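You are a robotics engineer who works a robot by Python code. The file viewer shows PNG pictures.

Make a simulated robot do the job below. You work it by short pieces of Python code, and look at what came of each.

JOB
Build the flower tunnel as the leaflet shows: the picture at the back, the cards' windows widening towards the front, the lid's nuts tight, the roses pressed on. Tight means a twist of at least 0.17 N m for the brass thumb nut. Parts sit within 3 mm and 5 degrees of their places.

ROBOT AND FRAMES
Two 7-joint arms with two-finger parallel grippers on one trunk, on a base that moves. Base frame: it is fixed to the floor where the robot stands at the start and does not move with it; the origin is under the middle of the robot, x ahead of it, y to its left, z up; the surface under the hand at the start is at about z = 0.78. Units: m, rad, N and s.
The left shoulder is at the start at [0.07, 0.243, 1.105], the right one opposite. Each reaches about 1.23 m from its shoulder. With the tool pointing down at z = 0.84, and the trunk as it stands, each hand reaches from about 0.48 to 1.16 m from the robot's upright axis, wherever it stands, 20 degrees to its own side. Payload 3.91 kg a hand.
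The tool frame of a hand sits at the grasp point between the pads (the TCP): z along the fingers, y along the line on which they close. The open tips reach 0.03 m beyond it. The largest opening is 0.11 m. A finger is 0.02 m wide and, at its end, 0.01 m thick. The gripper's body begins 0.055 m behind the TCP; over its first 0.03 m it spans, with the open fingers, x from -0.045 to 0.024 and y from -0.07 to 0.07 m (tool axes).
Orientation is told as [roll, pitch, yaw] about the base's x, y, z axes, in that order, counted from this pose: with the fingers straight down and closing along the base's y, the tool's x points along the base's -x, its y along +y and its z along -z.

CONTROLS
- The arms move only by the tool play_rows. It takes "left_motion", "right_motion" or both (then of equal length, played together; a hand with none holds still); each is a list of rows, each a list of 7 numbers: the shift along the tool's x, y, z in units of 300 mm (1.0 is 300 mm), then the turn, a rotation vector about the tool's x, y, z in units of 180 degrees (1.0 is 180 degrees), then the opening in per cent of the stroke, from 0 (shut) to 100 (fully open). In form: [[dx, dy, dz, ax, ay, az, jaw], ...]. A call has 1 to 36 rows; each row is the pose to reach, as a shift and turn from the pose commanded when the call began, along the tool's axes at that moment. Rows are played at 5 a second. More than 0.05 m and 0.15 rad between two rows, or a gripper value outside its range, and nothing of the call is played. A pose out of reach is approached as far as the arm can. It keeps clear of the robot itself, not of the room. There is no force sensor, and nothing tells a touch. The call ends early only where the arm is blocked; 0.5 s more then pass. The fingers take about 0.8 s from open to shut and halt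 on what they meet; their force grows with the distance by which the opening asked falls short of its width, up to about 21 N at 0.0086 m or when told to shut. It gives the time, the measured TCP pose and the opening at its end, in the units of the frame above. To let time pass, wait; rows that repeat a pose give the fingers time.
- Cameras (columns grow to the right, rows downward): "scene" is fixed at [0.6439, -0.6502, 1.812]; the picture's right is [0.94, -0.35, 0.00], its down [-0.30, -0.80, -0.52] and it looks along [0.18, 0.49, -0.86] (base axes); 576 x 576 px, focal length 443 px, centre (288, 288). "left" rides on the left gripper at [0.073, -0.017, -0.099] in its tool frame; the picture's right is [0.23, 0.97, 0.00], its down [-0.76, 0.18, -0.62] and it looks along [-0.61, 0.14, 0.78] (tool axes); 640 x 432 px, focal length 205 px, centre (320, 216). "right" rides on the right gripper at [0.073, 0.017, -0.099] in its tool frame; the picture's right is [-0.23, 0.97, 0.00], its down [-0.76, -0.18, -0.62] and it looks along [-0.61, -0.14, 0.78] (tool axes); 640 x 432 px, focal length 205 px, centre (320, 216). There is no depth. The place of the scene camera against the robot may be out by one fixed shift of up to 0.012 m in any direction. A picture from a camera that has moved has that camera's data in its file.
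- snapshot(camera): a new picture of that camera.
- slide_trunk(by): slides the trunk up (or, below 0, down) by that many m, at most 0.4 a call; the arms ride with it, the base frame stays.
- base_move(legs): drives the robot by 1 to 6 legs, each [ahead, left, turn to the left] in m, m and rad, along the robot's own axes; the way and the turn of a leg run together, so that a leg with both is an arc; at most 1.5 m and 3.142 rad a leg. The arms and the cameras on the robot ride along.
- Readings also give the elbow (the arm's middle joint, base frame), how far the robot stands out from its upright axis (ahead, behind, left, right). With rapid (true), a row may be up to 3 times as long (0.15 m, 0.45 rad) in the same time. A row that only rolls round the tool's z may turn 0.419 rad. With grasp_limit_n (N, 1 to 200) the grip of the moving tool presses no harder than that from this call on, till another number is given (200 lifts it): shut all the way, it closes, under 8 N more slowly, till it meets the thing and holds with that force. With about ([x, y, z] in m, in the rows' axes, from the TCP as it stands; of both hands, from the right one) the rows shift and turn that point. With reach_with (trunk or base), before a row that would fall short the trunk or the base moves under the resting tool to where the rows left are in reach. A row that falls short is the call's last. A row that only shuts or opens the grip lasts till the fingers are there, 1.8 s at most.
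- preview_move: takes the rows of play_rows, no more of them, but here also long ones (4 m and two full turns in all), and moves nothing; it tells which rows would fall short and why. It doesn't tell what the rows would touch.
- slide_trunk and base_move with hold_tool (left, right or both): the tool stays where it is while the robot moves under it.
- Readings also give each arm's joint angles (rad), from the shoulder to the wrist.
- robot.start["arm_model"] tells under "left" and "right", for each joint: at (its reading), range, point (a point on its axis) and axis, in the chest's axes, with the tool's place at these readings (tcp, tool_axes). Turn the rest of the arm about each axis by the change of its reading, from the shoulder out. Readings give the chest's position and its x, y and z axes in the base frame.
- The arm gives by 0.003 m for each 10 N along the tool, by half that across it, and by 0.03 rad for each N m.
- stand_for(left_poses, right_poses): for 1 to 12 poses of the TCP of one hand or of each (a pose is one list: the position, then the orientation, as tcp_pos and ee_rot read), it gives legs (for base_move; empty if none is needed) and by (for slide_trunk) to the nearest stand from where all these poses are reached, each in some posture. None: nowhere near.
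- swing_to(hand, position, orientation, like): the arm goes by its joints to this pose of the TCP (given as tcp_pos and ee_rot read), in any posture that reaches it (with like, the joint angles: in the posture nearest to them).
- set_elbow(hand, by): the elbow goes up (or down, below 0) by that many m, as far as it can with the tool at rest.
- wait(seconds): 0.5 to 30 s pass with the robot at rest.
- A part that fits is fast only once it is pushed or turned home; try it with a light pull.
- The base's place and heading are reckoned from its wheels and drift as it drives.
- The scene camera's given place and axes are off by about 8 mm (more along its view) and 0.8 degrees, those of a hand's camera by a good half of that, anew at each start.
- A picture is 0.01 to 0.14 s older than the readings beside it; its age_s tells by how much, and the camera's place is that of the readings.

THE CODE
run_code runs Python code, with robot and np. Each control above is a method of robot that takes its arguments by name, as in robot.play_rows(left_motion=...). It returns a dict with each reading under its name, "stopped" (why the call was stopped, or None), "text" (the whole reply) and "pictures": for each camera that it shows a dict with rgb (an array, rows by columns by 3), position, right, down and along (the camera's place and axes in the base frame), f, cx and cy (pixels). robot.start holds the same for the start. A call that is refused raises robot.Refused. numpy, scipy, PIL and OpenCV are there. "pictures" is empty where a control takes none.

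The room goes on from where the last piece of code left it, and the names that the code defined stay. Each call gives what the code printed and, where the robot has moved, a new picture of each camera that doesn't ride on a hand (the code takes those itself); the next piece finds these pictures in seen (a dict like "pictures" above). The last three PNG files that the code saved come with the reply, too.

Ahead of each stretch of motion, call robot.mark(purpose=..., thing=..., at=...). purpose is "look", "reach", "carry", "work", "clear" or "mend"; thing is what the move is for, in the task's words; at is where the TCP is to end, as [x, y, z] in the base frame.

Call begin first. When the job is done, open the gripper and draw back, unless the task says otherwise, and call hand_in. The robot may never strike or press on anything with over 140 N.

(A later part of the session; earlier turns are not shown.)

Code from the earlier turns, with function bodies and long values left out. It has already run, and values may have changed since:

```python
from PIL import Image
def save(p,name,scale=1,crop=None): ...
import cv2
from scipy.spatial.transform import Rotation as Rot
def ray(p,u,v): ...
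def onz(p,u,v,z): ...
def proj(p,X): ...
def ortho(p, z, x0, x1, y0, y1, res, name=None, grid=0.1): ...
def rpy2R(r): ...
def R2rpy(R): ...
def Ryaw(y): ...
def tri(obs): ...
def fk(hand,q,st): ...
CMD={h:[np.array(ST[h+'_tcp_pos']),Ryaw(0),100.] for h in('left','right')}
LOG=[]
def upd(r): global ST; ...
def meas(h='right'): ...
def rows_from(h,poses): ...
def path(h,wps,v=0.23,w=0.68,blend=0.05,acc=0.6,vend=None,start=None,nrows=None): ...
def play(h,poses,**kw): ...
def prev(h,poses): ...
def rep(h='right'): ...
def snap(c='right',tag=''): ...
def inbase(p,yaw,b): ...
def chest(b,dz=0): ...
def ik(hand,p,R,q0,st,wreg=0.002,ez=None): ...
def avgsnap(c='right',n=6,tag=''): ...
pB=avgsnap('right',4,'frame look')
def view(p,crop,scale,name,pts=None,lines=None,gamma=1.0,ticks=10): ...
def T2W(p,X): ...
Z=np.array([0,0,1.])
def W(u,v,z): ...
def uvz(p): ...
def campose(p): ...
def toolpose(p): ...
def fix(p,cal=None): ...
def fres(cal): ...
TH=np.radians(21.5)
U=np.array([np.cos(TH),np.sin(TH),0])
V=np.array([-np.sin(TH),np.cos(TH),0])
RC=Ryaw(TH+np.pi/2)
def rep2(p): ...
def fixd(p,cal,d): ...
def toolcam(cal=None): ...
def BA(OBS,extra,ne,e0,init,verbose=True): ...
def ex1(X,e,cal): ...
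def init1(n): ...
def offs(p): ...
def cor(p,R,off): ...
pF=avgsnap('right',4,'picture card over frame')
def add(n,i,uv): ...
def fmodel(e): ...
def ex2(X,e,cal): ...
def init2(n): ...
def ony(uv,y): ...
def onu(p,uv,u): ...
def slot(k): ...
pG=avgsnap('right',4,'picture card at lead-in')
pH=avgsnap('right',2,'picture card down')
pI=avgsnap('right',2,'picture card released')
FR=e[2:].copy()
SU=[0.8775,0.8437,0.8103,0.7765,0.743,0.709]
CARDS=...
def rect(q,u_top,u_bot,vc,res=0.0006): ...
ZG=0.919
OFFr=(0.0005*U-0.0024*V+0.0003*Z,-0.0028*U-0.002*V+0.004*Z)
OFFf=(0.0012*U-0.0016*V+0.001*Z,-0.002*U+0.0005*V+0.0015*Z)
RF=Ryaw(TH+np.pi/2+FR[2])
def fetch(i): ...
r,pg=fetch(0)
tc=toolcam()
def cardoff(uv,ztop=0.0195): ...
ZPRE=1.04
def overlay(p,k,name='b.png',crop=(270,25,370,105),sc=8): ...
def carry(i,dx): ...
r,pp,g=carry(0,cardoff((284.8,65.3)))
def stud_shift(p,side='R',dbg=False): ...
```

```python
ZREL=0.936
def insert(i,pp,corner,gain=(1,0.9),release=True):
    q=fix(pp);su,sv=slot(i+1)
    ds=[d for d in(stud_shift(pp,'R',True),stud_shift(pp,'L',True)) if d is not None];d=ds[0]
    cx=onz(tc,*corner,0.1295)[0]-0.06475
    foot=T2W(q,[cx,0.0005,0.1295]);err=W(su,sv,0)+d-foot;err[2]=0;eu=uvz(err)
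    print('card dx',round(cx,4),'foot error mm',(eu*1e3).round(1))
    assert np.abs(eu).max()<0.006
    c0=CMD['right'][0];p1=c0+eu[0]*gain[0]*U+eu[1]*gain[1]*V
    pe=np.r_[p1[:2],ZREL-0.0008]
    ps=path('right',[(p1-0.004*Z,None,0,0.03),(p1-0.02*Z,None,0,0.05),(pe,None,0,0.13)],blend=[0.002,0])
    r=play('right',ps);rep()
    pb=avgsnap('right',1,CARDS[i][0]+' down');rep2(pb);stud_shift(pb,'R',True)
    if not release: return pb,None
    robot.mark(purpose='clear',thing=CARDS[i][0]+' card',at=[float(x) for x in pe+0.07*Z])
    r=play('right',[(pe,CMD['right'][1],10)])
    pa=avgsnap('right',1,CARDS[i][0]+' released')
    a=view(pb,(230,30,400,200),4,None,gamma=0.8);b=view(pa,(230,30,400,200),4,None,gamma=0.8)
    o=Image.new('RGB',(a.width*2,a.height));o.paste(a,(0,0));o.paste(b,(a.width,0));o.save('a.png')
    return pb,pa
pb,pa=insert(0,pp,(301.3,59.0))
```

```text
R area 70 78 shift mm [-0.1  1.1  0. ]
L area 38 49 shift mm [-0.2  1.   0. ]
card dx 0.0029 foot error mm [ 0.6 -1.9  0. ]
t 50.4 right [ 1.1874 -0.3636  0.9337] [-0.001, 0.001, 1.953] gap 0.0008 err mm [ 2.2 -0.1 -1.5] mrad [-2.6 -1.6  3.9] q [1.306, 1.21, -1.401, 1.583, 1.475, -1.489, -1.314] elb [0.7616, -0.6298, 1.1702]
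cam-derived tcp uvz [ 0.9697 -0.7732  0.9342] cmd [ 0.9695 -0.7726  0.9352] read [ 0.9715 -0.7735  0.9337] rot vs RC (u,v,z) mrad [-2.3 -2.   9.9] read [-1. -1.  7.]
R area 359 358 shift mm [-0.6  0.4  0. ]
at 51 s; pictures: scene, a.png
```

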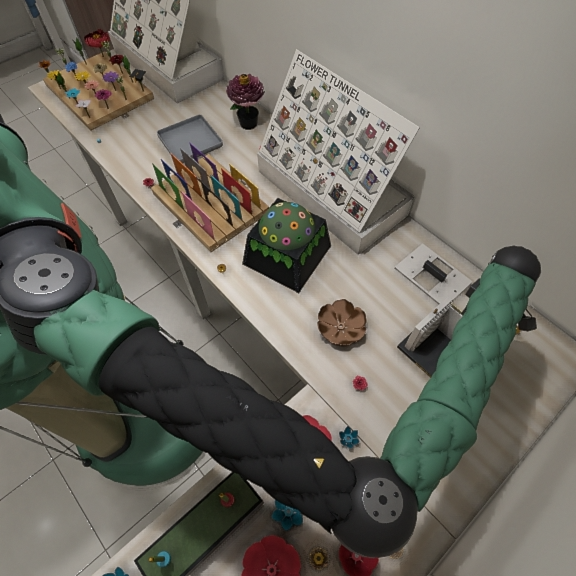

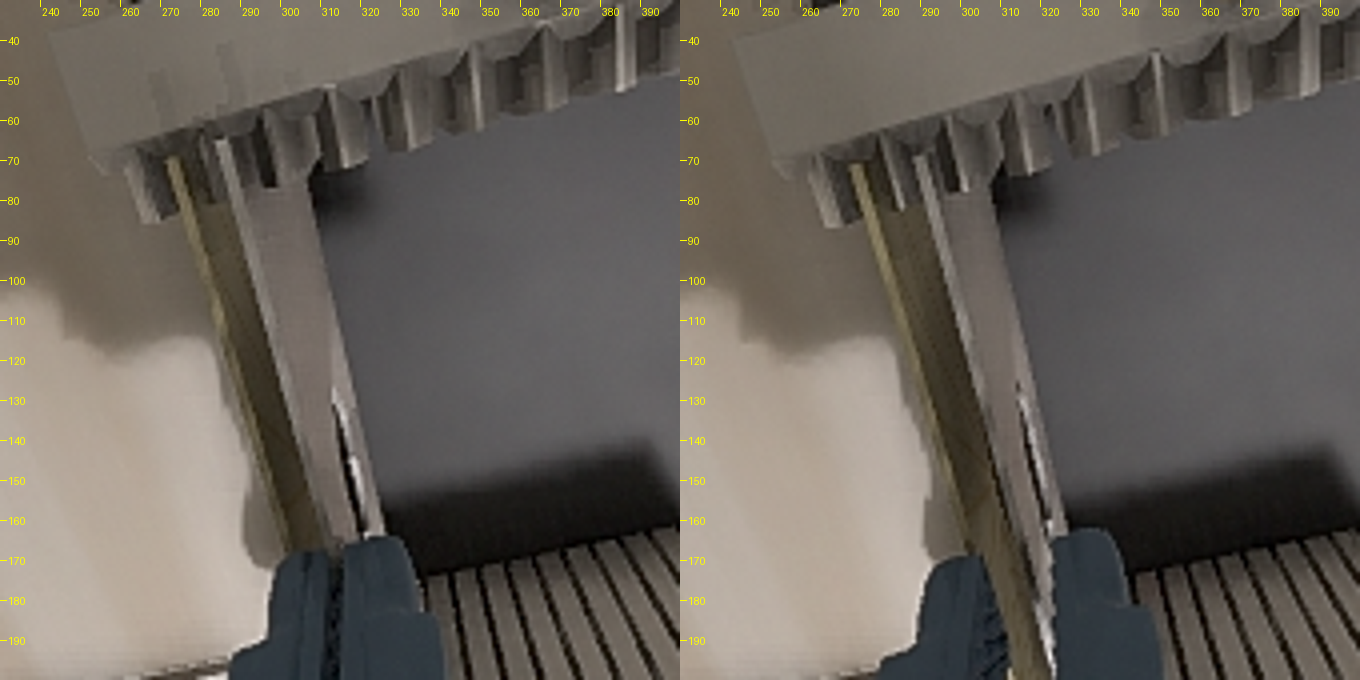

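```python
ZREL=0.9375
CARDS=[(n,s_,vc-(0.001 if vc<0 else 0),ut) for n,s_,vc,ut in CARDS]
OFFr=(0.0005*U-0.0013*V+0.0003*Z,-0.0025*U-0.001*V+0.003*Z)
OFFf=(0.0012*U-0.0002*V+0.001*Z,-0.002*U-0.001*V+0.004*Z)
def cycle(i):
    r,pg=fetch(i)
    assert not r['stopped']
    t=(toolpose(pg)[0]+meas()[0])/2;dx=float(uvz(t)[1]-CARDS[i][2]);print('expected dx',round(dx,4))
    r,pp,g=carry(i,dx)
    assert not r['stopped']
    return pp
pp=cycle(1)
```

```text
t 56.9 right [0.7228 0.3777 0.9182] [0.002, -0.004, 1.944] gap 0.001 err mm [ 2.6 -0.9 -0.5] mrad [1.  1.5 1. ] q [1.318, 0.086, -1.571, 1.892, 1.319, -1.621, 0.126] elb [0.9276, -0.0818, 1.0905]
cam-derived tcp uvz [0.8112 0.0874 0.9179] cmd [0.8088 0.0883 0.9187] read [0.8109 0.0865 0.9182] rot vs RC (u,v,z) mrad [ 4.4  1.9 -0.5] read [ 4.  2. -2.]
expected dx -0.0001
t 62.9 right [ 1.1818 -0.3689  1.0401] [0.001, -0.004, 1.942] gap 0.0009 err mm [4.4 0.8 1.1] mrad [ 1.9  0.7 -4.6] q [1.449, 1.239, -1.4, 1.618, 1.534, -1.623, -1.299] elb [0.7556, -0.6379, 1.2083]
cam-derived tcp uvz [ 0.9621 -0.7759  1.0408] cmd [ 0.96   -0.7755  1.039 ] read [ 0.9644 -0.7764  1.0401] rot vs RC (u,v,z) mrad [ 3.1 -0.2 -1.1] read [ 4.  1. -4.]
target uvz [ 0.9612 -0.7757  1.04  ]
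at 63 s; pictures: scene, b.png
```

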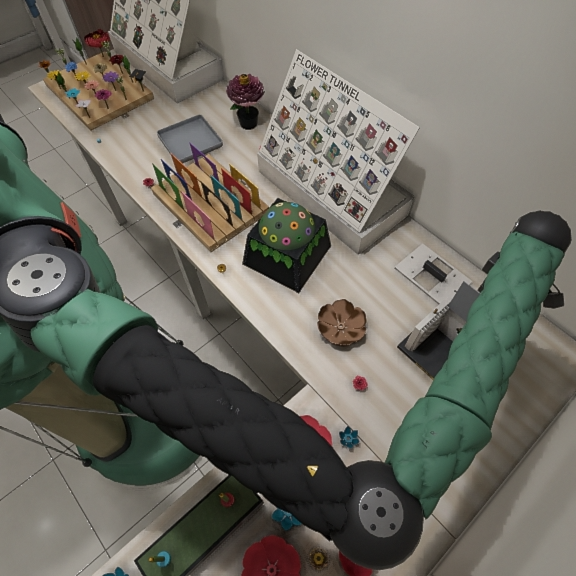

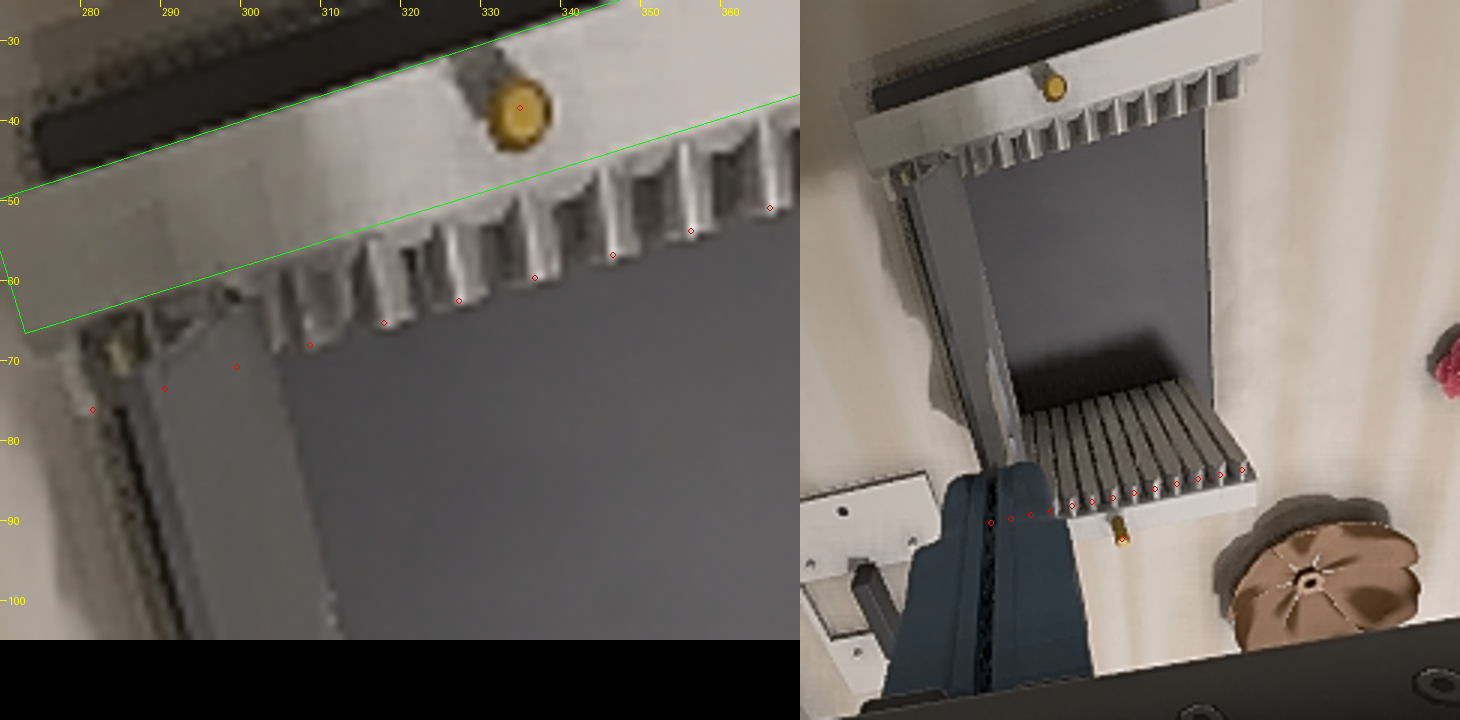

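```python
def insert(i,pp,corner,gain=(1,0.9)):
    q=fix(pp);su,sv=slot(i+1)
    ds=[d for d in(stud_shift(pp,'R',True),stud_shift(pp,'L',True)) if d is not None];d=ds[0]
    cx=onz(tc,*corner,0.1295)[0]-0.06475
    foot=T2W(q,[cx,0.0005,0.1295]);err=W(su,sv,0)+d-foot;err[2]=0;eu=uvz(err)
    ye=(Rot.from_matrix(RF@q['R'].T).as_rotvec()[2]+Rot.from_matrix(RF@meas()[1].T).as_rotvec()[2])/2
    print('card dx',round(cx,4),'foot error mm',(eu*1e3).round(1),'yaw err',round(ye,4))
    assert np.abs(eu).max()<0.006
    c0=CMD['right'][0];p1=c0+eu[0]*gain[0]*U+eu[1]*gain[1]*V
    Rn=Rot.from_rotvec([0,0,ye*0.7 if abs(ye)>0.004 else 0]).as_matrix()@CMD['right'][1]
    pe=np.r_[p1[:2],ZREL-0.0008]
    ps=path('right',[(p1-0.004*Z,Rn,0,0.03),(p1-0.02*Z,None,0,0.05),(pe,None,0,0.13)],blend=[0.002,0])
    r=play('right',ps);rep()
    assert not r['stopped']
    pb=avgsnap('right',1,CARDS[i][0]+' down');rep2(pb);stud_shift(pb,'R',True)
    # the card must not have shifted in the grip
    robot.mark(purpose='clear',thing=CARDS[i][0]+' card',at=[float(x) for x in pe+0.07*Z])
    r=play('right',[(pe,CMD['right'][1],10)])
    pa=avgsnap('right',1,CARDS[i][0]+' released')
    a=view(pb,(200,30,370,200),4,None,gamma=0.8);b=view(pa,(200,30,370,200),4,None,gamma=0.8)
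    o=Image.new('RGB',(a.width*2,a.height));o.paste(a,(0,0));o.paste(b,(a.width,0));o.save('a.png')
    return pb,pa
pb,pa=insert(1,pp,(301.2,61.7))
```

```text
R area 60 64 shift mm [-0.   0.3  0. ]
L area 38 47 shift mm [-0.3  1.2  0. ]
card dx 0.001 foot error mm [-0.5  1.2  0. ] yaw err 0.0072
t 64.7 right [ 1.1788 -0.3686  0.937 ] [-0.002, -0.003, 1.951] gap 0.0009 err mm [2.3 0.2 0.3] mrad [ 2.  -2.4 -0.7] q [1.363, 1.232, -1.475, 1.606, 1.499, -1.468, -1.307] elb [0.755, -0.6385, 1.1857]
cam-derived tcp uvz [ 0.9613 -0.7745  0.9382] cmd [ 0.9595 -0.7744  0.9367] read [ 0.9617 -0.775   0.937 ] rot vs RC (u,v,z) mrad [4.9 0.2 6.8] read [ 3. -2.  5.]
R area 271 268 shift mm [ 0.4 -0.   0. ]
at 66 s; pictures: scene, a.png
```

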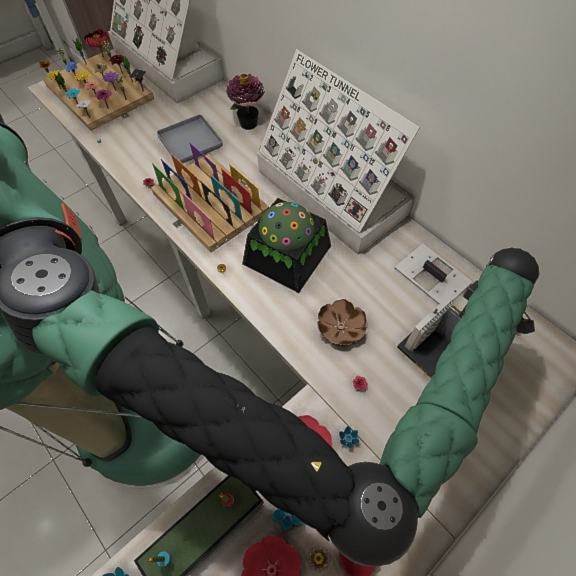

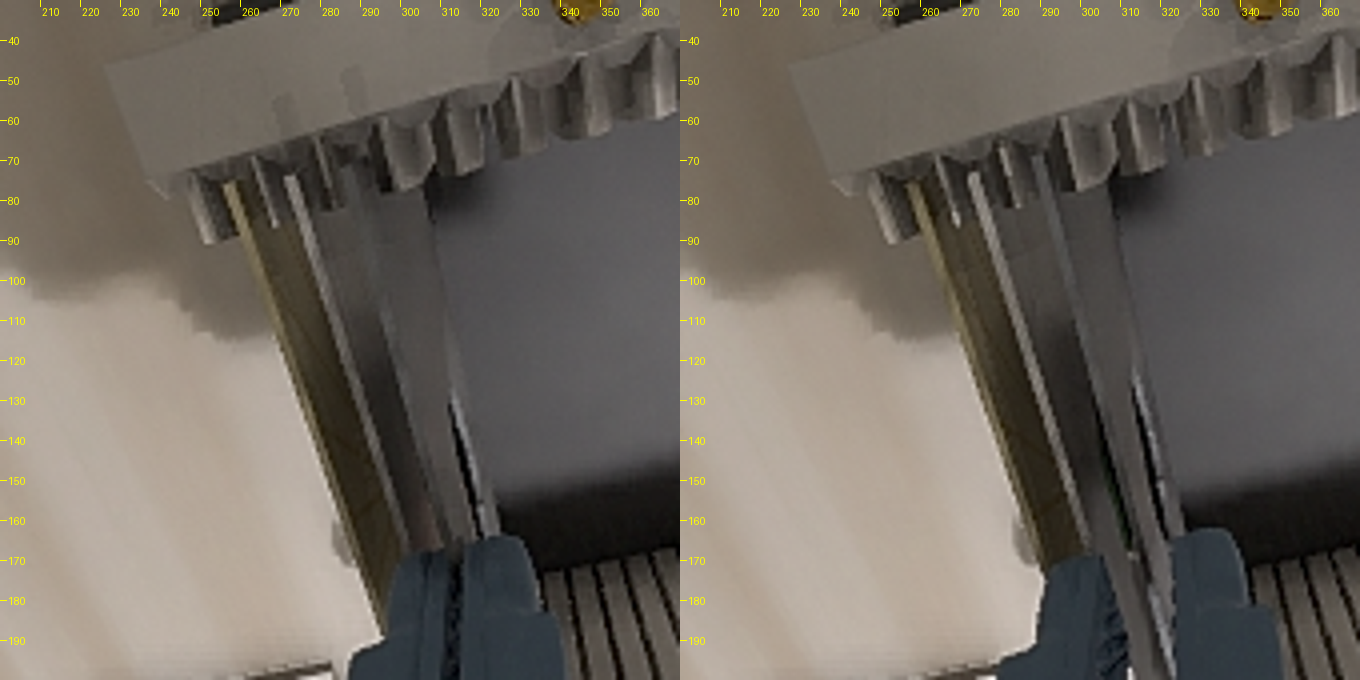

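```python
OFFf=(0.0017*U-0.0004*V+0.001*Z,-0.0005*U-0.001*V+0.001*Z)
OFFr=(0.001*U-0.0013*V+0.0*Z,-0.001*U-0.000*V+0.002*Z)
pp=cycle(2)
```

```text
t 71.8 right [0.6849 0.2008 0.9175] [0.0, 0.002, 1.942] gap 0.0008 err mm [ 2.5 -0.9 -1.5] mrad [-2.8 -1.1 -2. ] q [1.337, 0.356, -1.635, 2.288, 1.306, -1.606, 0.262] elb [0.9476, -0.2282, 1.1048]
cam-derived tcp uvz [ 0.7091 -0.0657  0.9185] cmd [ 0.7088 -0.0624  0.919 ] read [ 0.7108 -0.0642  0.9175] rot vs RC (u,v,z) mrad [-2.7  1.1 -3.1] read [-2.  0. -4.]
expected dx -0.0012
t 78.1 right [ 1.1715 -0.3726  1.0397] [0.001, 0.0, 1.951] gap 0.0007 err mm [2.6 1.5 0.7] mrad [-0.5 -0.2  1.4] q [1.398, 1.253, -1.328, 1.639, 1.522, -1.648, -1.302] elb [0.7481, -0.6473, 1.1959]
cam-derived tcp uvz [ 0.9524 -0.7769  1.0405] cmd [ 0.9505 -0.7765  1.039 ] read [ 0.9534 -0.776   1.0397] rot vs RC (u,v,z) mrad [1.1 0.8 5.3] read [-0.  1.  5.]
target uvz [ 0.9522 -0.7769  1.04  ]
at 78 s; pictures: scene, b.png
```

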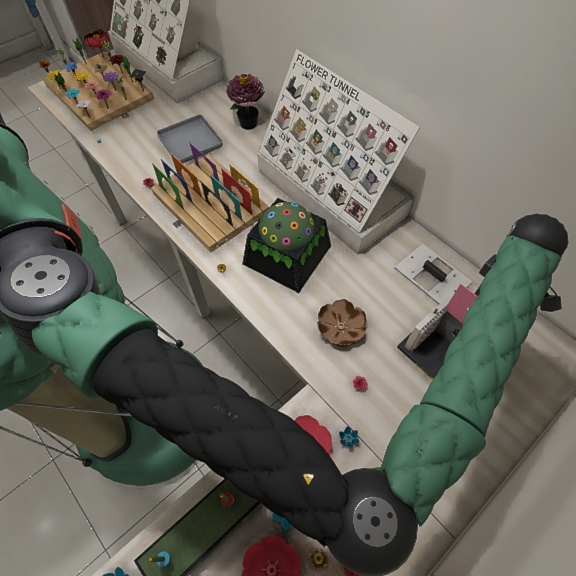

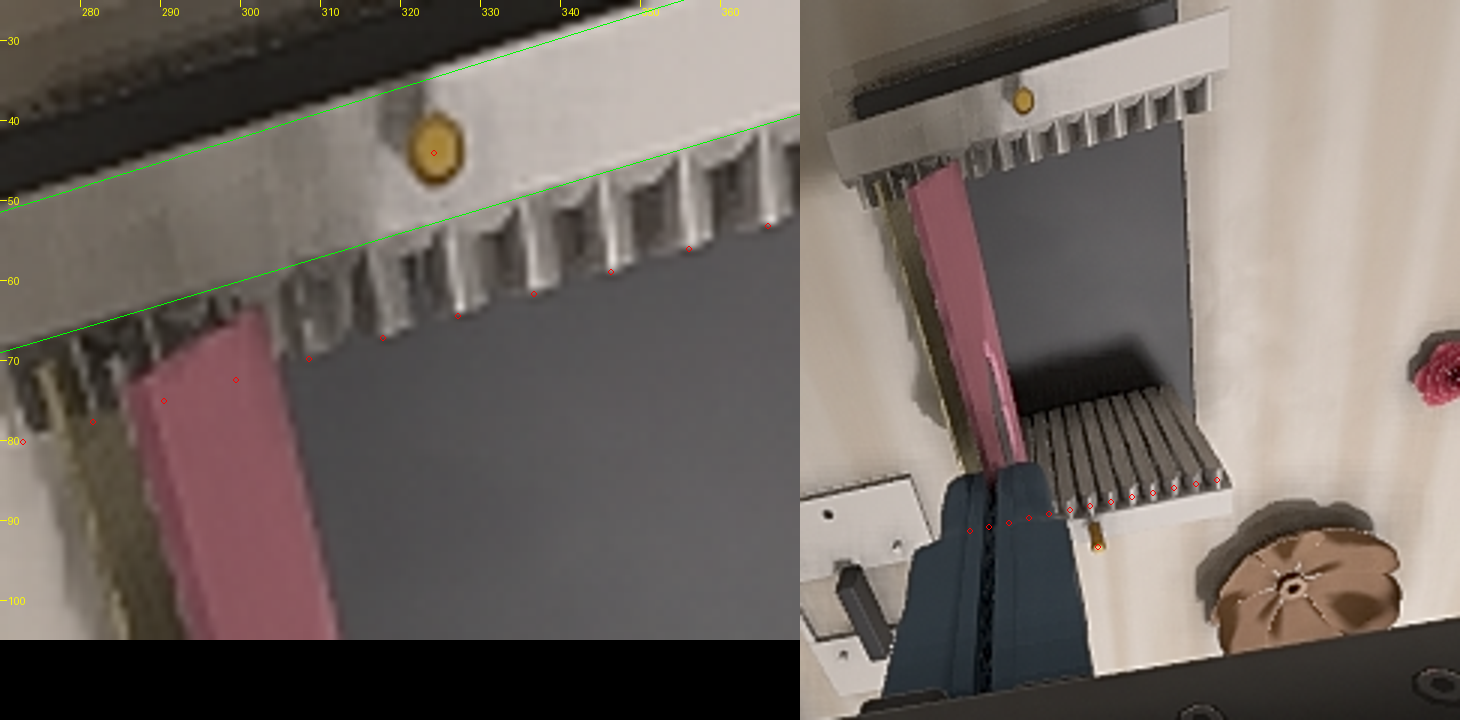

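```python
pb,pa=insert(2,pp,(301.4,63.2))
pp=cycle(3)
```

```text
R area 50 55 shift mm [-0.3 -0.3  0. ]
L area 37 46 shift mm [-0.3 -0.2  0. ]
card dx -0.0 foot error mm [0.  0.7 0. ] yaw err -0.0005
t 80.0 right [ 1.1709 -0.3744  0.9381] [0.001, 0.0, 1.951] gap 0.0007 err mm [ 2.2 -0.9  1.4] mrad [-0.5 -0.2  1.4] q [1.267, 1.244, -1.353, 1.625, 1.473, -1.503, -1.309] elb [0.7468, -0.6438, 1.1682]
cam-derived tcp uvz [ 0.9533 -0.7772  0.9375] cmd [ 0.9505 -0.7758  0.9367] read [ 0.9522 -0.7775  0.9381] rot vs RC (u,v,z) mrad [ 2.8 -0.9  6.2] read [-0.  1.  5.]
R area 219 209 shift mm [ 1.6 -0.6  0. ]
t 86.1 right [0.8073 0.2515 0.9174] [0.0, 0.002, 1.944] gap 0.001 err mm [-0.3 -0.4 -1.6] mrad [-2.8 -1.1 -0. ] q [1.309, 0.365, -1.531, 2.035, 1.323, -1.628, -0.016] elb [0.9463, -0.2356, 1.09]
cam-derived tcp uvz [ 0.8433 -0.0615  0.9171] cmd [ 0.8437 -0.0616  0.919 ] read [ 0.8433 -0.0619  0.9174] rot vs RC (u,v,z) mrad [-0.3 -0.8  0.6] read [-2.  0. -2.]
expected dx 0.0012
t 91.6 right [ 1.161  -0.3751  1.0399] [-0.001, 0.005, 1.949] gap 0.0009 err mm [1.4 0.1 0.9] mrad [-4.4 -3.9 -0.6] q [1.431, 1.272, -1.37, 1.669, 1.532, -1.637, -1.29] elb [0.7392, -0.653, 1.199]
cam-derived tcp uvz [ 0.9407 -0.7746  1.0392] cmd [ 0.9415 -0.7741  1.039 ] read [ 0.9427 -0.7745  1.0399] rot vs RC (u,v,z) mrad [-2.5 -0.9  4.6] read [-5. -1.  3.]
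target uvz [ 0.9432 -0.7745  1.04  ]
at 92 s; pictures: scene, a.png, b.png
```

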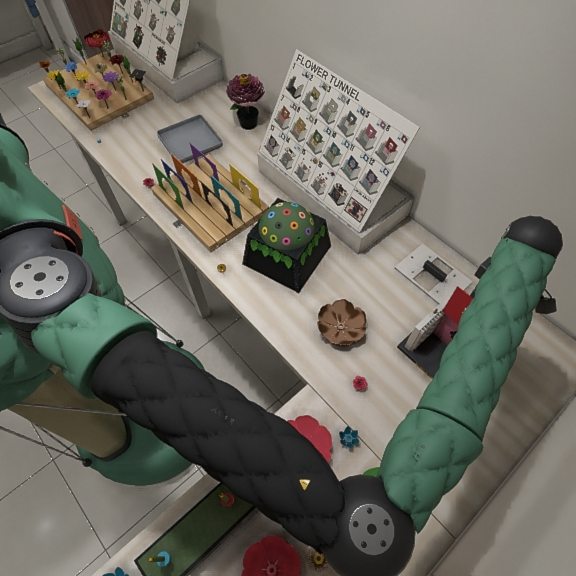

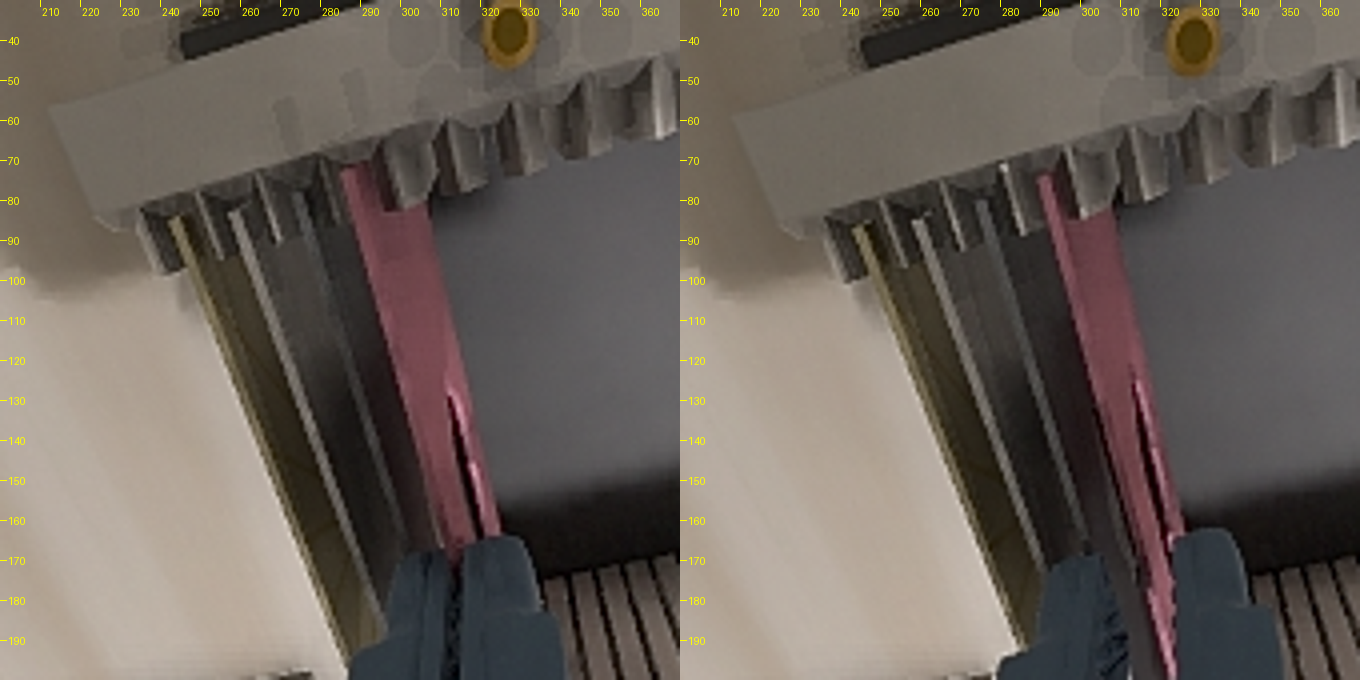

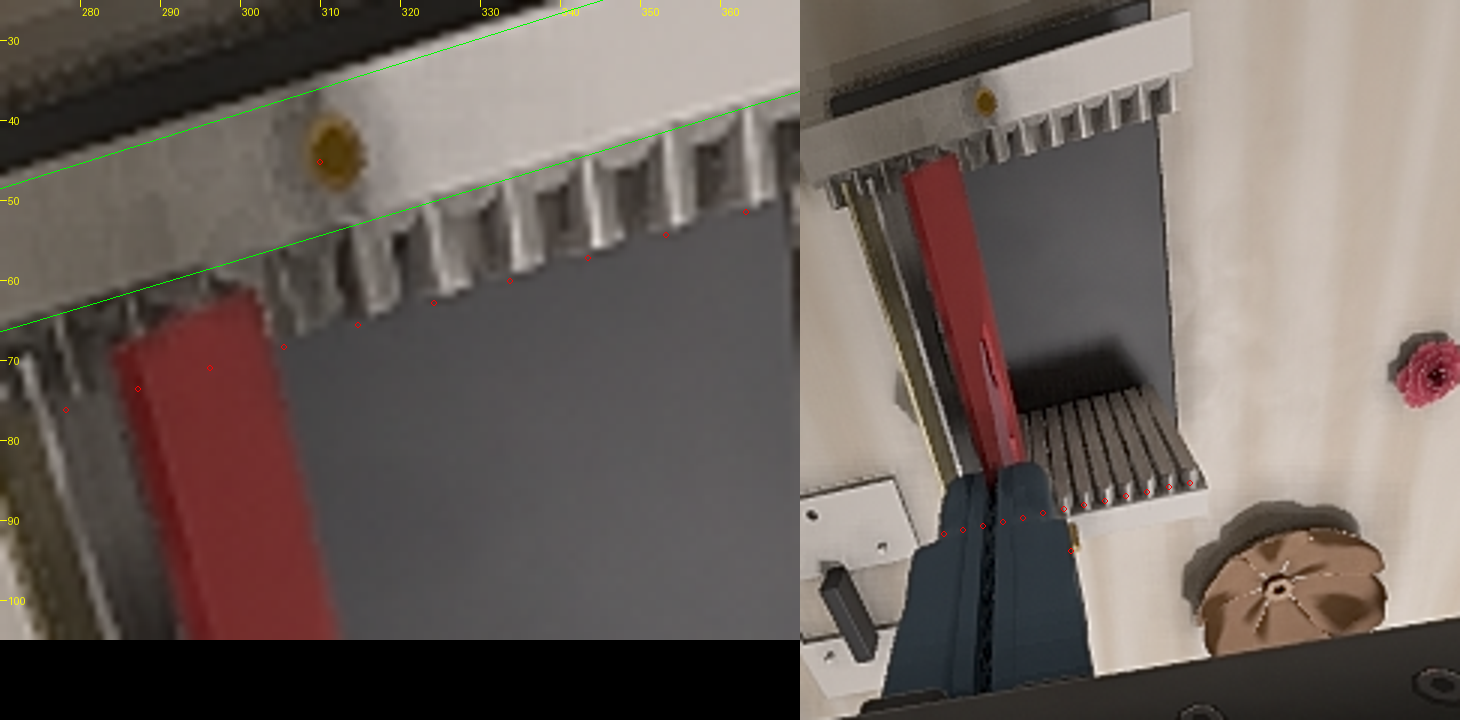

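```python
pb,pa=insert(3,pp,(300.7,61.0))
pp=cycle(4)
```

```text
R area 53 57 shift mm [-1.3 -0.6  0. ]
card dx 0.0016 foot error mm [1.5 0.3 0. ] yaw err 0.0008
t 93.4 right [ 1.1623 -0.3748  0.9364] [-0.001, 0.005, 1.949] gap 0.0009 err mm [ 1.3 -0.4 -0.3] mrad [-4.4 -3.9 -0.6] q [1.299, 1.26, -1.396, 1.649, 1.477, -1.489, -1.295] elb [0.7388, -0.6491, 1.1711]
cam-derived tcp uvz [ 0.9439 -0.7738  0.9352] cmd [ 0.943  -0.7738  0.9367] read [ 0.9441 -0.7747  0.9364] rot vs RC (u,v,z) mrad [-2.6 -1.6  4.9] read [-5. -1.  3.]
R area 231 227 shift mm [0.3 0.5 0. ]
t 100.6 right [0.6903 0.3654 0.9175] [-0.003, -0.001, 1.943] gap 0.0008 err mm [ 1.9 -0.3 -1.5] mrad [ 1.1 -2.8 -1. ] q [1.335, 0.077, -1.592, 1.958, 1.332, -1.621, 0.204] elb [0.9283, -0.0811, 1.0938]
cam-derived tcp uvz [0.7759 0.0873 0.9176] cmd [0.7745 0.0879 0.919 ] read [0.7762 0.087  0.9175] rot vs RC (u,v,z) mrad [ 1.1 -2.3 -1.8] read [ 1. -3. -3.]
expected dx 0.0006
t 107.2 right [ 1.153  -0.3813  1.0394] [0.002, 0.003, 1.95] gap 0.0007 err mm [ 1.5 -2.2  0.4] mrad [-3.6 -0.4  0.4] q [1.422, 1.29, -1.372, 1.682, 1.532, -1.632, -1.292] elb [0.7326, -0.6579, 1.2049]
cam-derived tcp uvz [ 0.9335 -0.7779  1.0396] cmd [ 0.9324 -0.7748  1.039 ] read [ 0.933  -0.7773  1.0394] rot vs RC (u,v,z) mrad [-3.2  1.3  3.3] read [-3.  2.  4.]
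target uvz [ 0.9341 -0.7752  1.04  ]
at 107 s; pictures: scene, a.png, b.png
```

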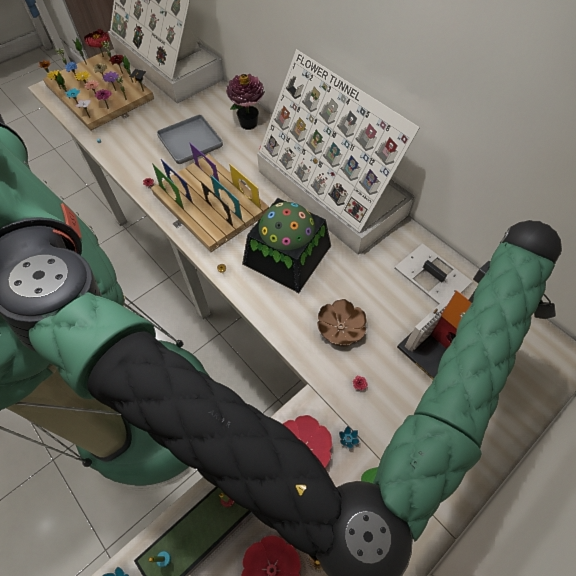

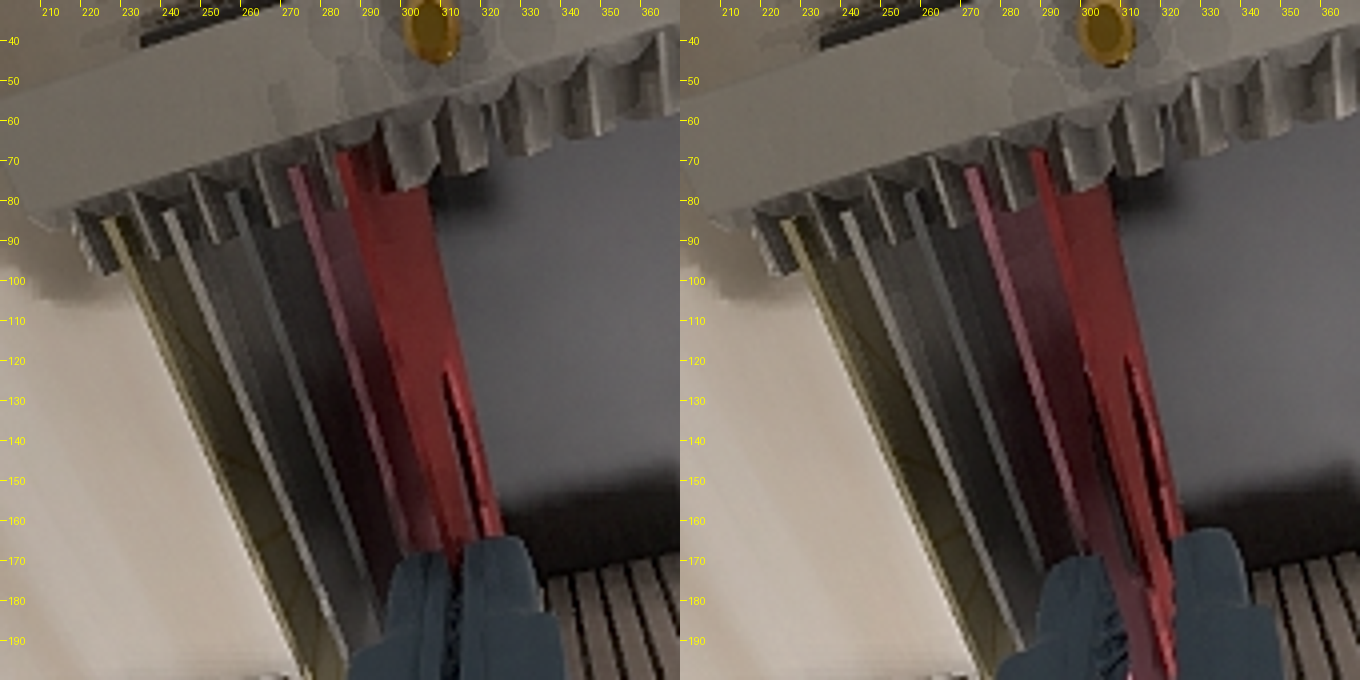

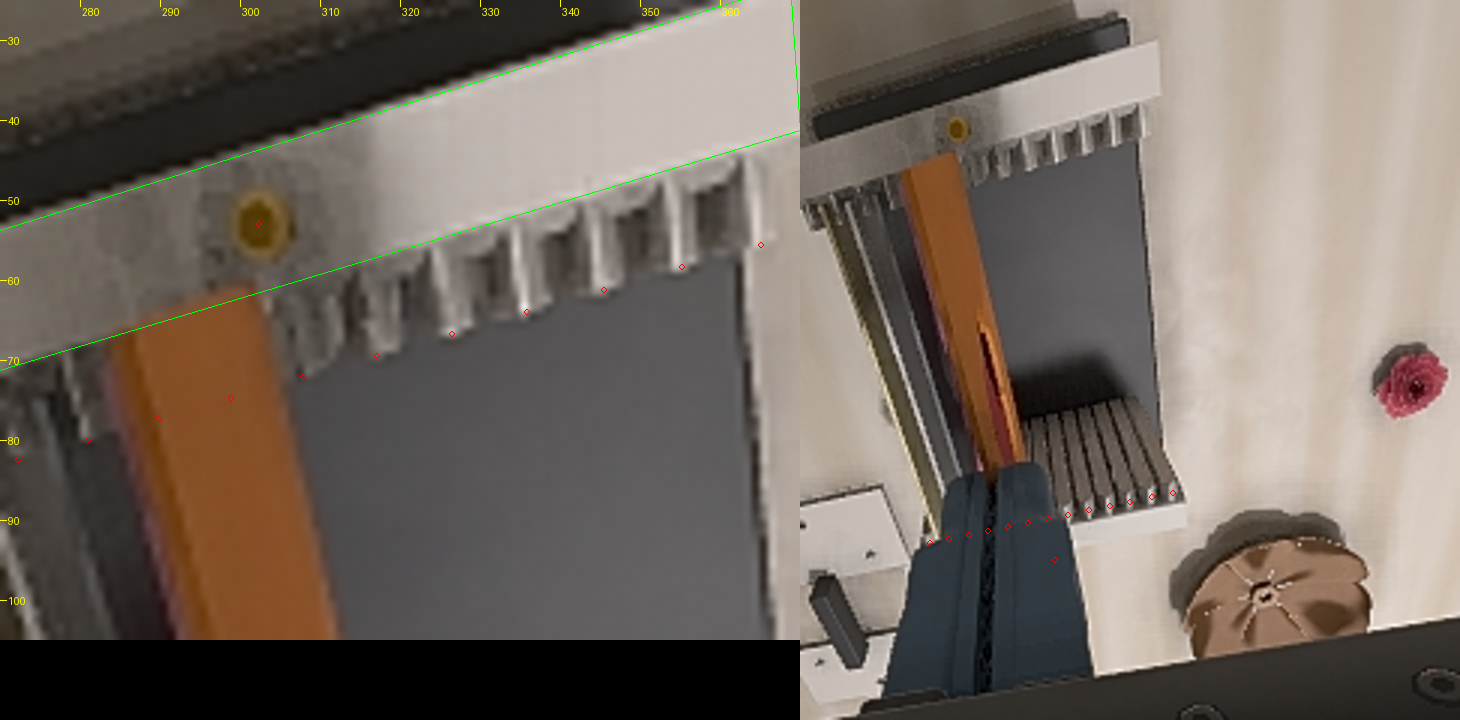

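```python
from scipy import ndimage as ndi
def stud_shift(p,side='R',dbg=False):
    q=fix(p);M=fmodel(FR);top=M[side+'st'];an=np.linspace(0,2*np.pi,24,endpoint=False)
    P=np.array([top+0.003*(np.cos(a)*U+np.sin(a)*V)-h*Z for a in an for h in(0,FR[11])])
    uv=proj(q,P);hull=cv2.convexHull(uv.astype(np.float32));m=cv2.moments(hull);c=np.array([m['m10'],m['m01']])/m['m00']
    x0,y0=np.maximum(uv.min(0)-7,0).astype(int);x1,y1=(uv.max(0)+8).astype(int)
    a=np.asarray(p['rgb'],np.float32)[y0:y1,x0:x1]
    if a.size==0: return None
    sat=(a[...,0]-a[...,2])/(a[...,0]+10)
    w=np.clip((sat-0.27)/0.25,0,1)*(a[...,1]>0.55*a[...,0])
    lab,n=ndi.label(w>0.5)
    if n==0: return None
    cs=np.array(ndi.center_of_mass(w,lab,range(1,n+1)))[:,::-1]+[x0+.5,y0+.5];ar=ndi.sum(w,lab,range(1,n+1))
    k=np.argmin(np.linalg.norm(cs-c,axis=1)+20*(ar<0.3*m['m00']));w=w*ndi.binary_dilation(lab==k+1)
    if not 0.6*m['m00']<w.sum()<1.3*m['m00']: return None
    yy,xx=np.mgrid[y0:y1,x0:x1];cm=np.array([(w*xx).sum(),(w*yy).sum()])/w.sum()+0.5
    zm=top[2]-FR[11]/2;d=onz(q,*cm,zm)-onz(q,*c,zm)
    if dbg: print(side,'area',round(float(w.sum())),round(m['m00']),'shift mm',(uvz(d)*1e3).round(1))
    return d
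d=stud_shift(pp,'R',True);assert d is not None and np.linalg.norm(d)<0.001
def insert(i,pp,corner,gain=(1,0.9),d=None):
    q=fix(pp);su,sv=slot(i+1)
    if d is None: d=stud_shift(pp,'R',True)
    cx=onz(tc,*corner,0.1295)[0]-0.06475
    foot=T2W(q,[cx,0.0005,0.1295]);err=W(su,sv,0)+d-foot;err[2]=0;eu=uvz(err)
    ye=(Rot.from_matrix(RF@q['R'].T).as_rotvec()[2]+Rot.from_matrix(RF@meas()[1].T).as_rotvec()[2])/2
    print('card dx',round(cx,4),'foot error mm',(eu*1e3).round(1),'yaw err',round(ye,4))
    assert np.abs(eu).max()<0.006
    c0=CMD['right'][0];p1=c0+eu[0]*gain[0]*U+eu[1]*gain[1]*V
    Rn=Rot.from_rotvec([0,0,ye*0.7 if abs(ye)>0.004 else 0]).as_matrix()@CMD['right'][1]
    pe=np.r_[p1[:2],ZREL-0.0008]
    ps=path('right',[(p1-0.002*Z,Rn,0,0.02),(p1-0.02*Z,None,0,0.045),(pe,None,0,0.13)],blend=[0.001,0])
    r=play('right',ps);rep()
    assert not r['stopped']
    pb=avgsnap('right',1,CARDS[i][0]+' down');rep2(pb);stud_shift(pb,'R',True)
    robot.mark(purpose='clear',thing=CARDS[i][0]+' card',at=[float(x) for x in pe+0.07*Z])
    r=play('right',[(pe,CMD['right'][1],10)])
    pa=avgsnap('right',1,CARDS[i][0]+' released')
    a=view(pb,(180,30,350,200),4,None,gamma=0.8);b=view(pa,(180,30,350,200),4,None,gamma=0.8)
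    o=Image.new('RGB',(a.width*2,a.height));o.paste(a,(0,0));o.paste(b,(a.width,0));o.save('a.png')
    return pb,pa
pb,pa=insert(4,pp,(300.7,60.2),gain=(1,0.95))
```

```text
R area 60 58 shift mm [0.1 0.1 0. ]
R area 60 58 shift mm [0.1 0.1 0. ]
card dx 0.0022 foot error mm [1.4 4.9 0. ] yaw err 0.001
t 109.2 right [ 1.1537 -0.3752  0.9349] [0.004, 0.003, 1.95] gap 0.0008 err mm [ 2.6 -0.9 -1.8] mrad [-4.4  1.5  0.3] q [1.339, 1.274, -1.449, 1.67, 1.491, -1.477, -1.283] elb [0.7366, -0.652, 1.1805]
cam-derived tcp uvz [ 0.9346 -0.7721  0.9359] cmd [ 0.9338 -0.7701  0.9367] read [ 0.9359 -0.7719  0.9349] rot vs RC (u,v,z) mrad [-2.3  2.7  5.2] read [-3.  4.  4.]
R area 267 258 shift mm [-0.3 -0.3  0. ]
at 110 s; pictures: scene, a.png
```

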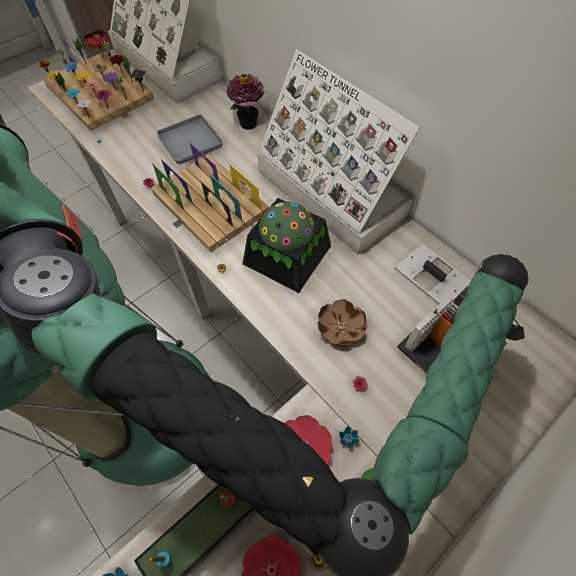

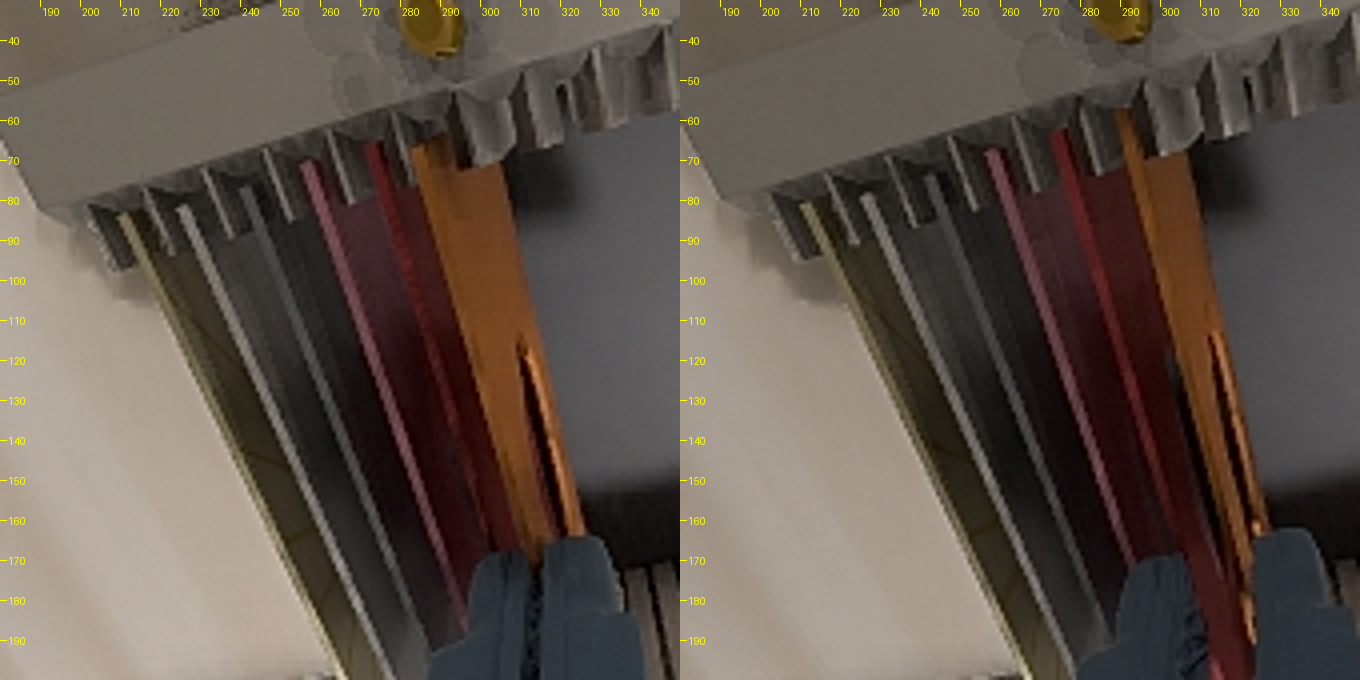

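```python
CARDS=[(n,s_,vc-(0.0007 if vc<0 else 0.001),ut) for n,s_,vc,ut in CARDS]
ZREL=0.938;ZG=0.92
OFFf=(0.0013*U-0.0006*V+0.0007*Z,-0.001*U-0.000*V+0.001*Z)
pp=cycle(5)
```

```text
t 116.0 right [0.8396 0.26   0.9186] [0.0, 0.002, 1.951] gap 0.0011 err mm [ 2.  -3.2 -1.4] mrad [-2.8 -1.1  7. ] q [1.367, 0.365, -1.571, 1.97, 1.361, -1.576, -0.073] elb [0.9524, -0.2323, 1.1185]
cam-derived tcp uvz [ 0.8751 -0.0645  0.9193] cmd [ 0.8758 -0.0621  0.92  ] read [ 0.8765 -0.0658  0.9186] rot vs RC (u,v,z) mrad [-0.  -0.8  5.2] read [-2. -0.  5.]
expected dx -0.0018
t 122.0 right [ 1.1473 -0.3891  1.039 ] [0.002, 0.002, 1.951] gap 0.001 err mm [ 3.  -4.8 -0.3] mrad [-3.5  0.8  1.4] q [1.388, 1.309, -1.33, 1.7, 1.529, -1.637, -1.295] elb [0.725, -0.6635, 1.2008]
cam-derived tcp uvz [ 0.923  -0.7824  1.0387] cmd [ 0.9238 -0.7769  1.0393] read [ 0.9249 -0.7825  1.039 ] rot vs RC (u,v,z) mrad [-1.3  1.3  3.3] read [-2.  2.  5.]
target uvz [ 0.9251 -0.7775  1.04  ]
at 122 s; pictures: scene, b.png
```

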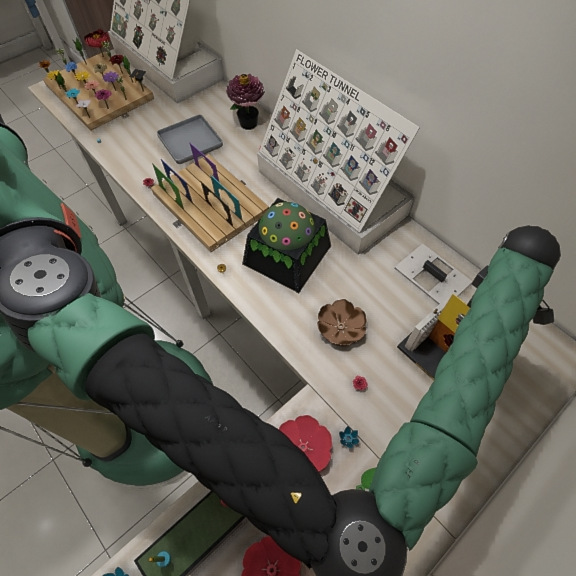

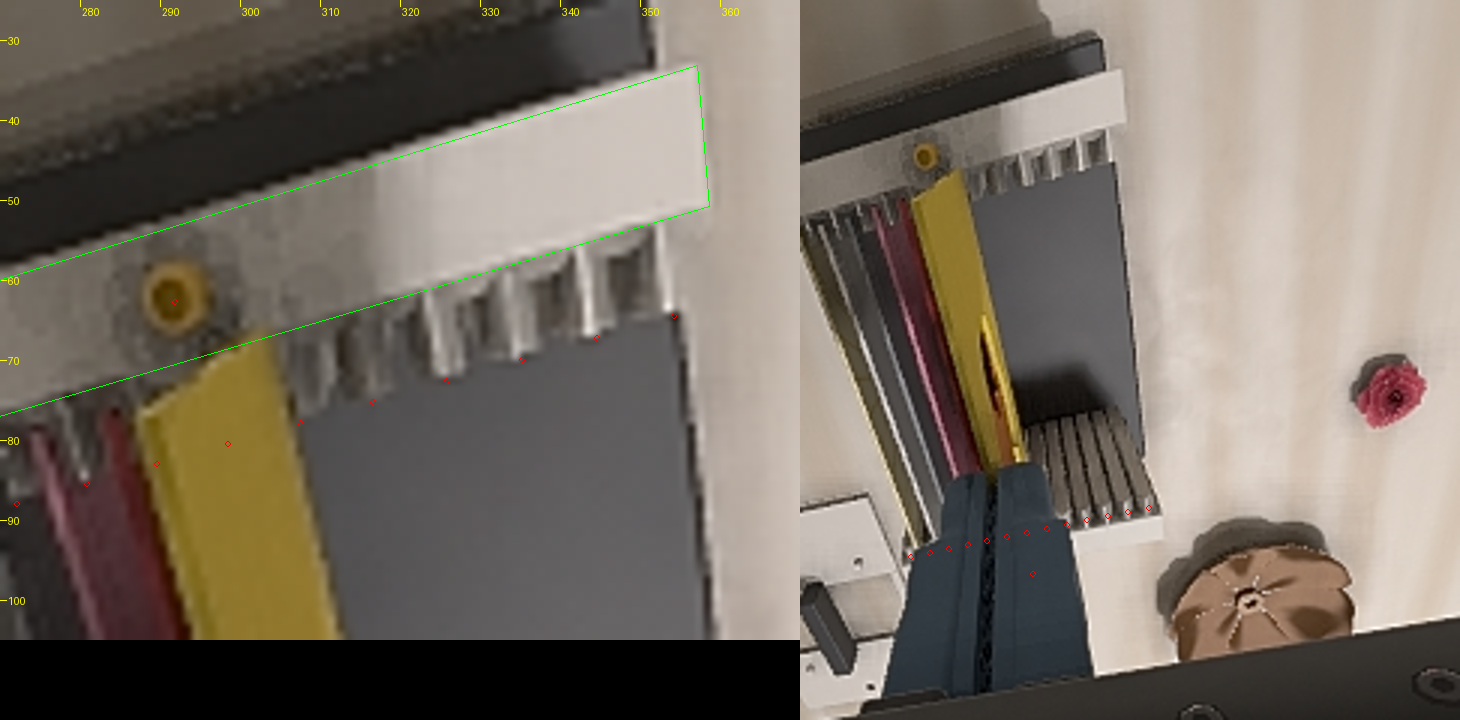

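```python
p2=avgsnap('right',2,'yellow again');rep2(p2);stud_shift(pp,'R',True);stud_shift(p2,'R',True)
for s_ in LOG[-22:]: print(s_['time_s'],s_['robot x, y, heading'],s_['chest position'],s_['chest axes'][0],s_['chest axes'][2],s_['left_tcp_pos'])
```

```text
cam-derived tcp uvz [ 0.923  -0.7824  1.0387] cmd [ 0.9238 -0.7769  1.0393] read [ 0.9249 -0.7825  1.039 ] rot vs RC (u,v,z) mrad [-1.3  1.3  3.3] read [-2.  2.  5.]
R area 72 62 shift mm [ 0.3 -0.2  0. ]
R area 72 62 shift mm [ 0.3 -0.2  0. ]
42.5 [0.2913, -0.0041, 0.272] [0.2913, 0.0056, 1.2245] [0.9636, 0.2671, -0.0048] [0.0035, 0.0054, 1.0] [0.3869, 0.7564, 1.2113]
48.6 [0.2913, -0.0041, 0.272] [0.2921, 0.0009, 1.2224] [0.9636, 0.2672, -0.0043] [0.0041, 0.0014, 1.0] [0.3876, 0.7555, 1.2113]
50.4 [0.2913, -0.0041, 0.272] [0.2917, 0.0011, 1.2229] [0.9636, 0.2671, -0.004] [0.0037, 0.0016, 1.0] [0.3873, 0.7558, 1.2112]
51.0 [0.2913, -0.0041, 0.272] [0.2921, 0.0009, 1.2228] [0.9637, 0.2671, -0.0043] [0.0041, 0.0014, 1.0] [0.3878, 0.7556, 1.2112]
56.9 [0.2913, -0.0041, 0.272] [0.2914, 0.0078, 1.2269] [0.9637, 0.2671, -0.005] [0.0034, 0.0065, 1.0] [0.3869, 0.7556, 1.2111]
62.9 [0.2913, -0.0041, 0.272] [0.2919, 0.0016, 1.2242] [0.9637, 0.267, -0.0044] [0.0042, 0.0013, 1.0] [0.388, 0.7562, 1.2112]
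64.7 [0.2913, -0.0041, 0.272] [0.2923, 0.0001, 1.2226] [0.9637, 0.2671, -0.0044] [0.0042, 0.0013, 1.0] [0.3878, 0.7562, 1.2112]
65.6 [0.2913, -0.0041, 0.272] [0.2921, 0.0001, 1.2226] [0.9636, 0.2672, -0.0042] [0.004, 0.0013, 1.0] [0.3876, 0.7563, 1.2112]
71.8 [0.2913, -0.0041, 0.272] [0.2915, 0.0059, 1.2249] [0.9636, 0.2671, -0.0047] [0.0034, 0.0054, 1.0] [0.3865, 0.7556, 1.2119]
78.1 [0.2913, -0.0041, 0.272] [0.2918, -0.0004, 1.2198] [0.9636, 0.2672, -0.0042] [0.004, 0.0012, 1.0] [0.3883, 0.7557, 1.2116]
80.0 [0.2913, -0.0041, 0.272] [0.2918, -0.0003, 1.2198] [0.9636, 0.2671, -0.0042] [0.004, 0.0013, 1.0] [0.3882, 0.7558, 1.2115]
80.5 [0.2913, -0.0041, 0.272] [0.2918, -0.0004, 1.2198] [0.9637, 0.2671, -0.0042] [0.004, 0.0012, 1.0] [0.3884, 0.7557, 1.2116]
86.1 [0.2913, -0.0041, 0.272] [0.291, 0.0074, 1.2211] [0.9636, 0.2672, -0.0052] [0.0038, 0.0055, 1.0] [0.3875, 0.7561, 1.2116]
91.6 [0.2913, -0.0041, 0.272] [0.2924, 0.001, 1.218] [0.9637, 0.2671, -0.0041] [0.0039, 0.0012, 1.0] [0.387, 0.7551, 1.2117]
93.4 [0.2913, -0.0041, 0.272] [0.2924, 0.0011, 1.218] [0.9636, 0.2672, -0.0041] [0.0039, 0.0012, 1.0] [0.387, 0.7551, 1.2116]
93.9 [0.2913, -0.0041, 0.272] [0.2924, 0.0011, 1.218] [0.9636, 0.2671, -0.0041] [0.0039, 0.0012, 1.0] [0.387, 0.7552, 1.2116]
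100.6 [0.2913, -0.0041, 0.272] [0.2909, 0.0083, 1.221] [0.9637, 0.2671, -0.005] [0.0034, 0.0066, 1.0] [0.3866, 0.7553, 1.2113]
107.2 [0.2913, -0.0041, 0.272] [0.2921, 0.0008, 1.2222] [0.9636, 0.2672, -0.004] [0.0039, 0.0012, 1.0] [0.3868, 0.755, 1.2115]
109.2 [0.2913, -0.0041, 0.272] [0.2916, 0.0002, 1.2183] [0.9637, 0.267, -0.0038] [0.0037, 0.0009, 1.0] [0.3869, 0.7547, 1.2116]
110.1 [0.2913, -0.0041, 0.272] [0.2917, 0.0006, 1.2182] [0.9636, 0.2672, -0.0039] [0.0038, 0.0011, 1.0] [0.3865, 0.755, 1.2116]
116.0 [0.2913, -0.0041, 0.272] [0.2922, 0.0065, 1.2217] [0.9636, 0.2672, -0.0053] [0.004, 0.0056, 1.0] [0.3867, 0.7565, 1.2115]
122.0 [0.2913, -0.0041, 0.272] [0.291, 0.0006, 1.2213] [0.9636, 0.2672, -0.0039] [0.0037, 0.0011, 1.0] [0.3873, 0.7541, 1.2118]
at 122 s; pictures: none, as the robot has not moved
```

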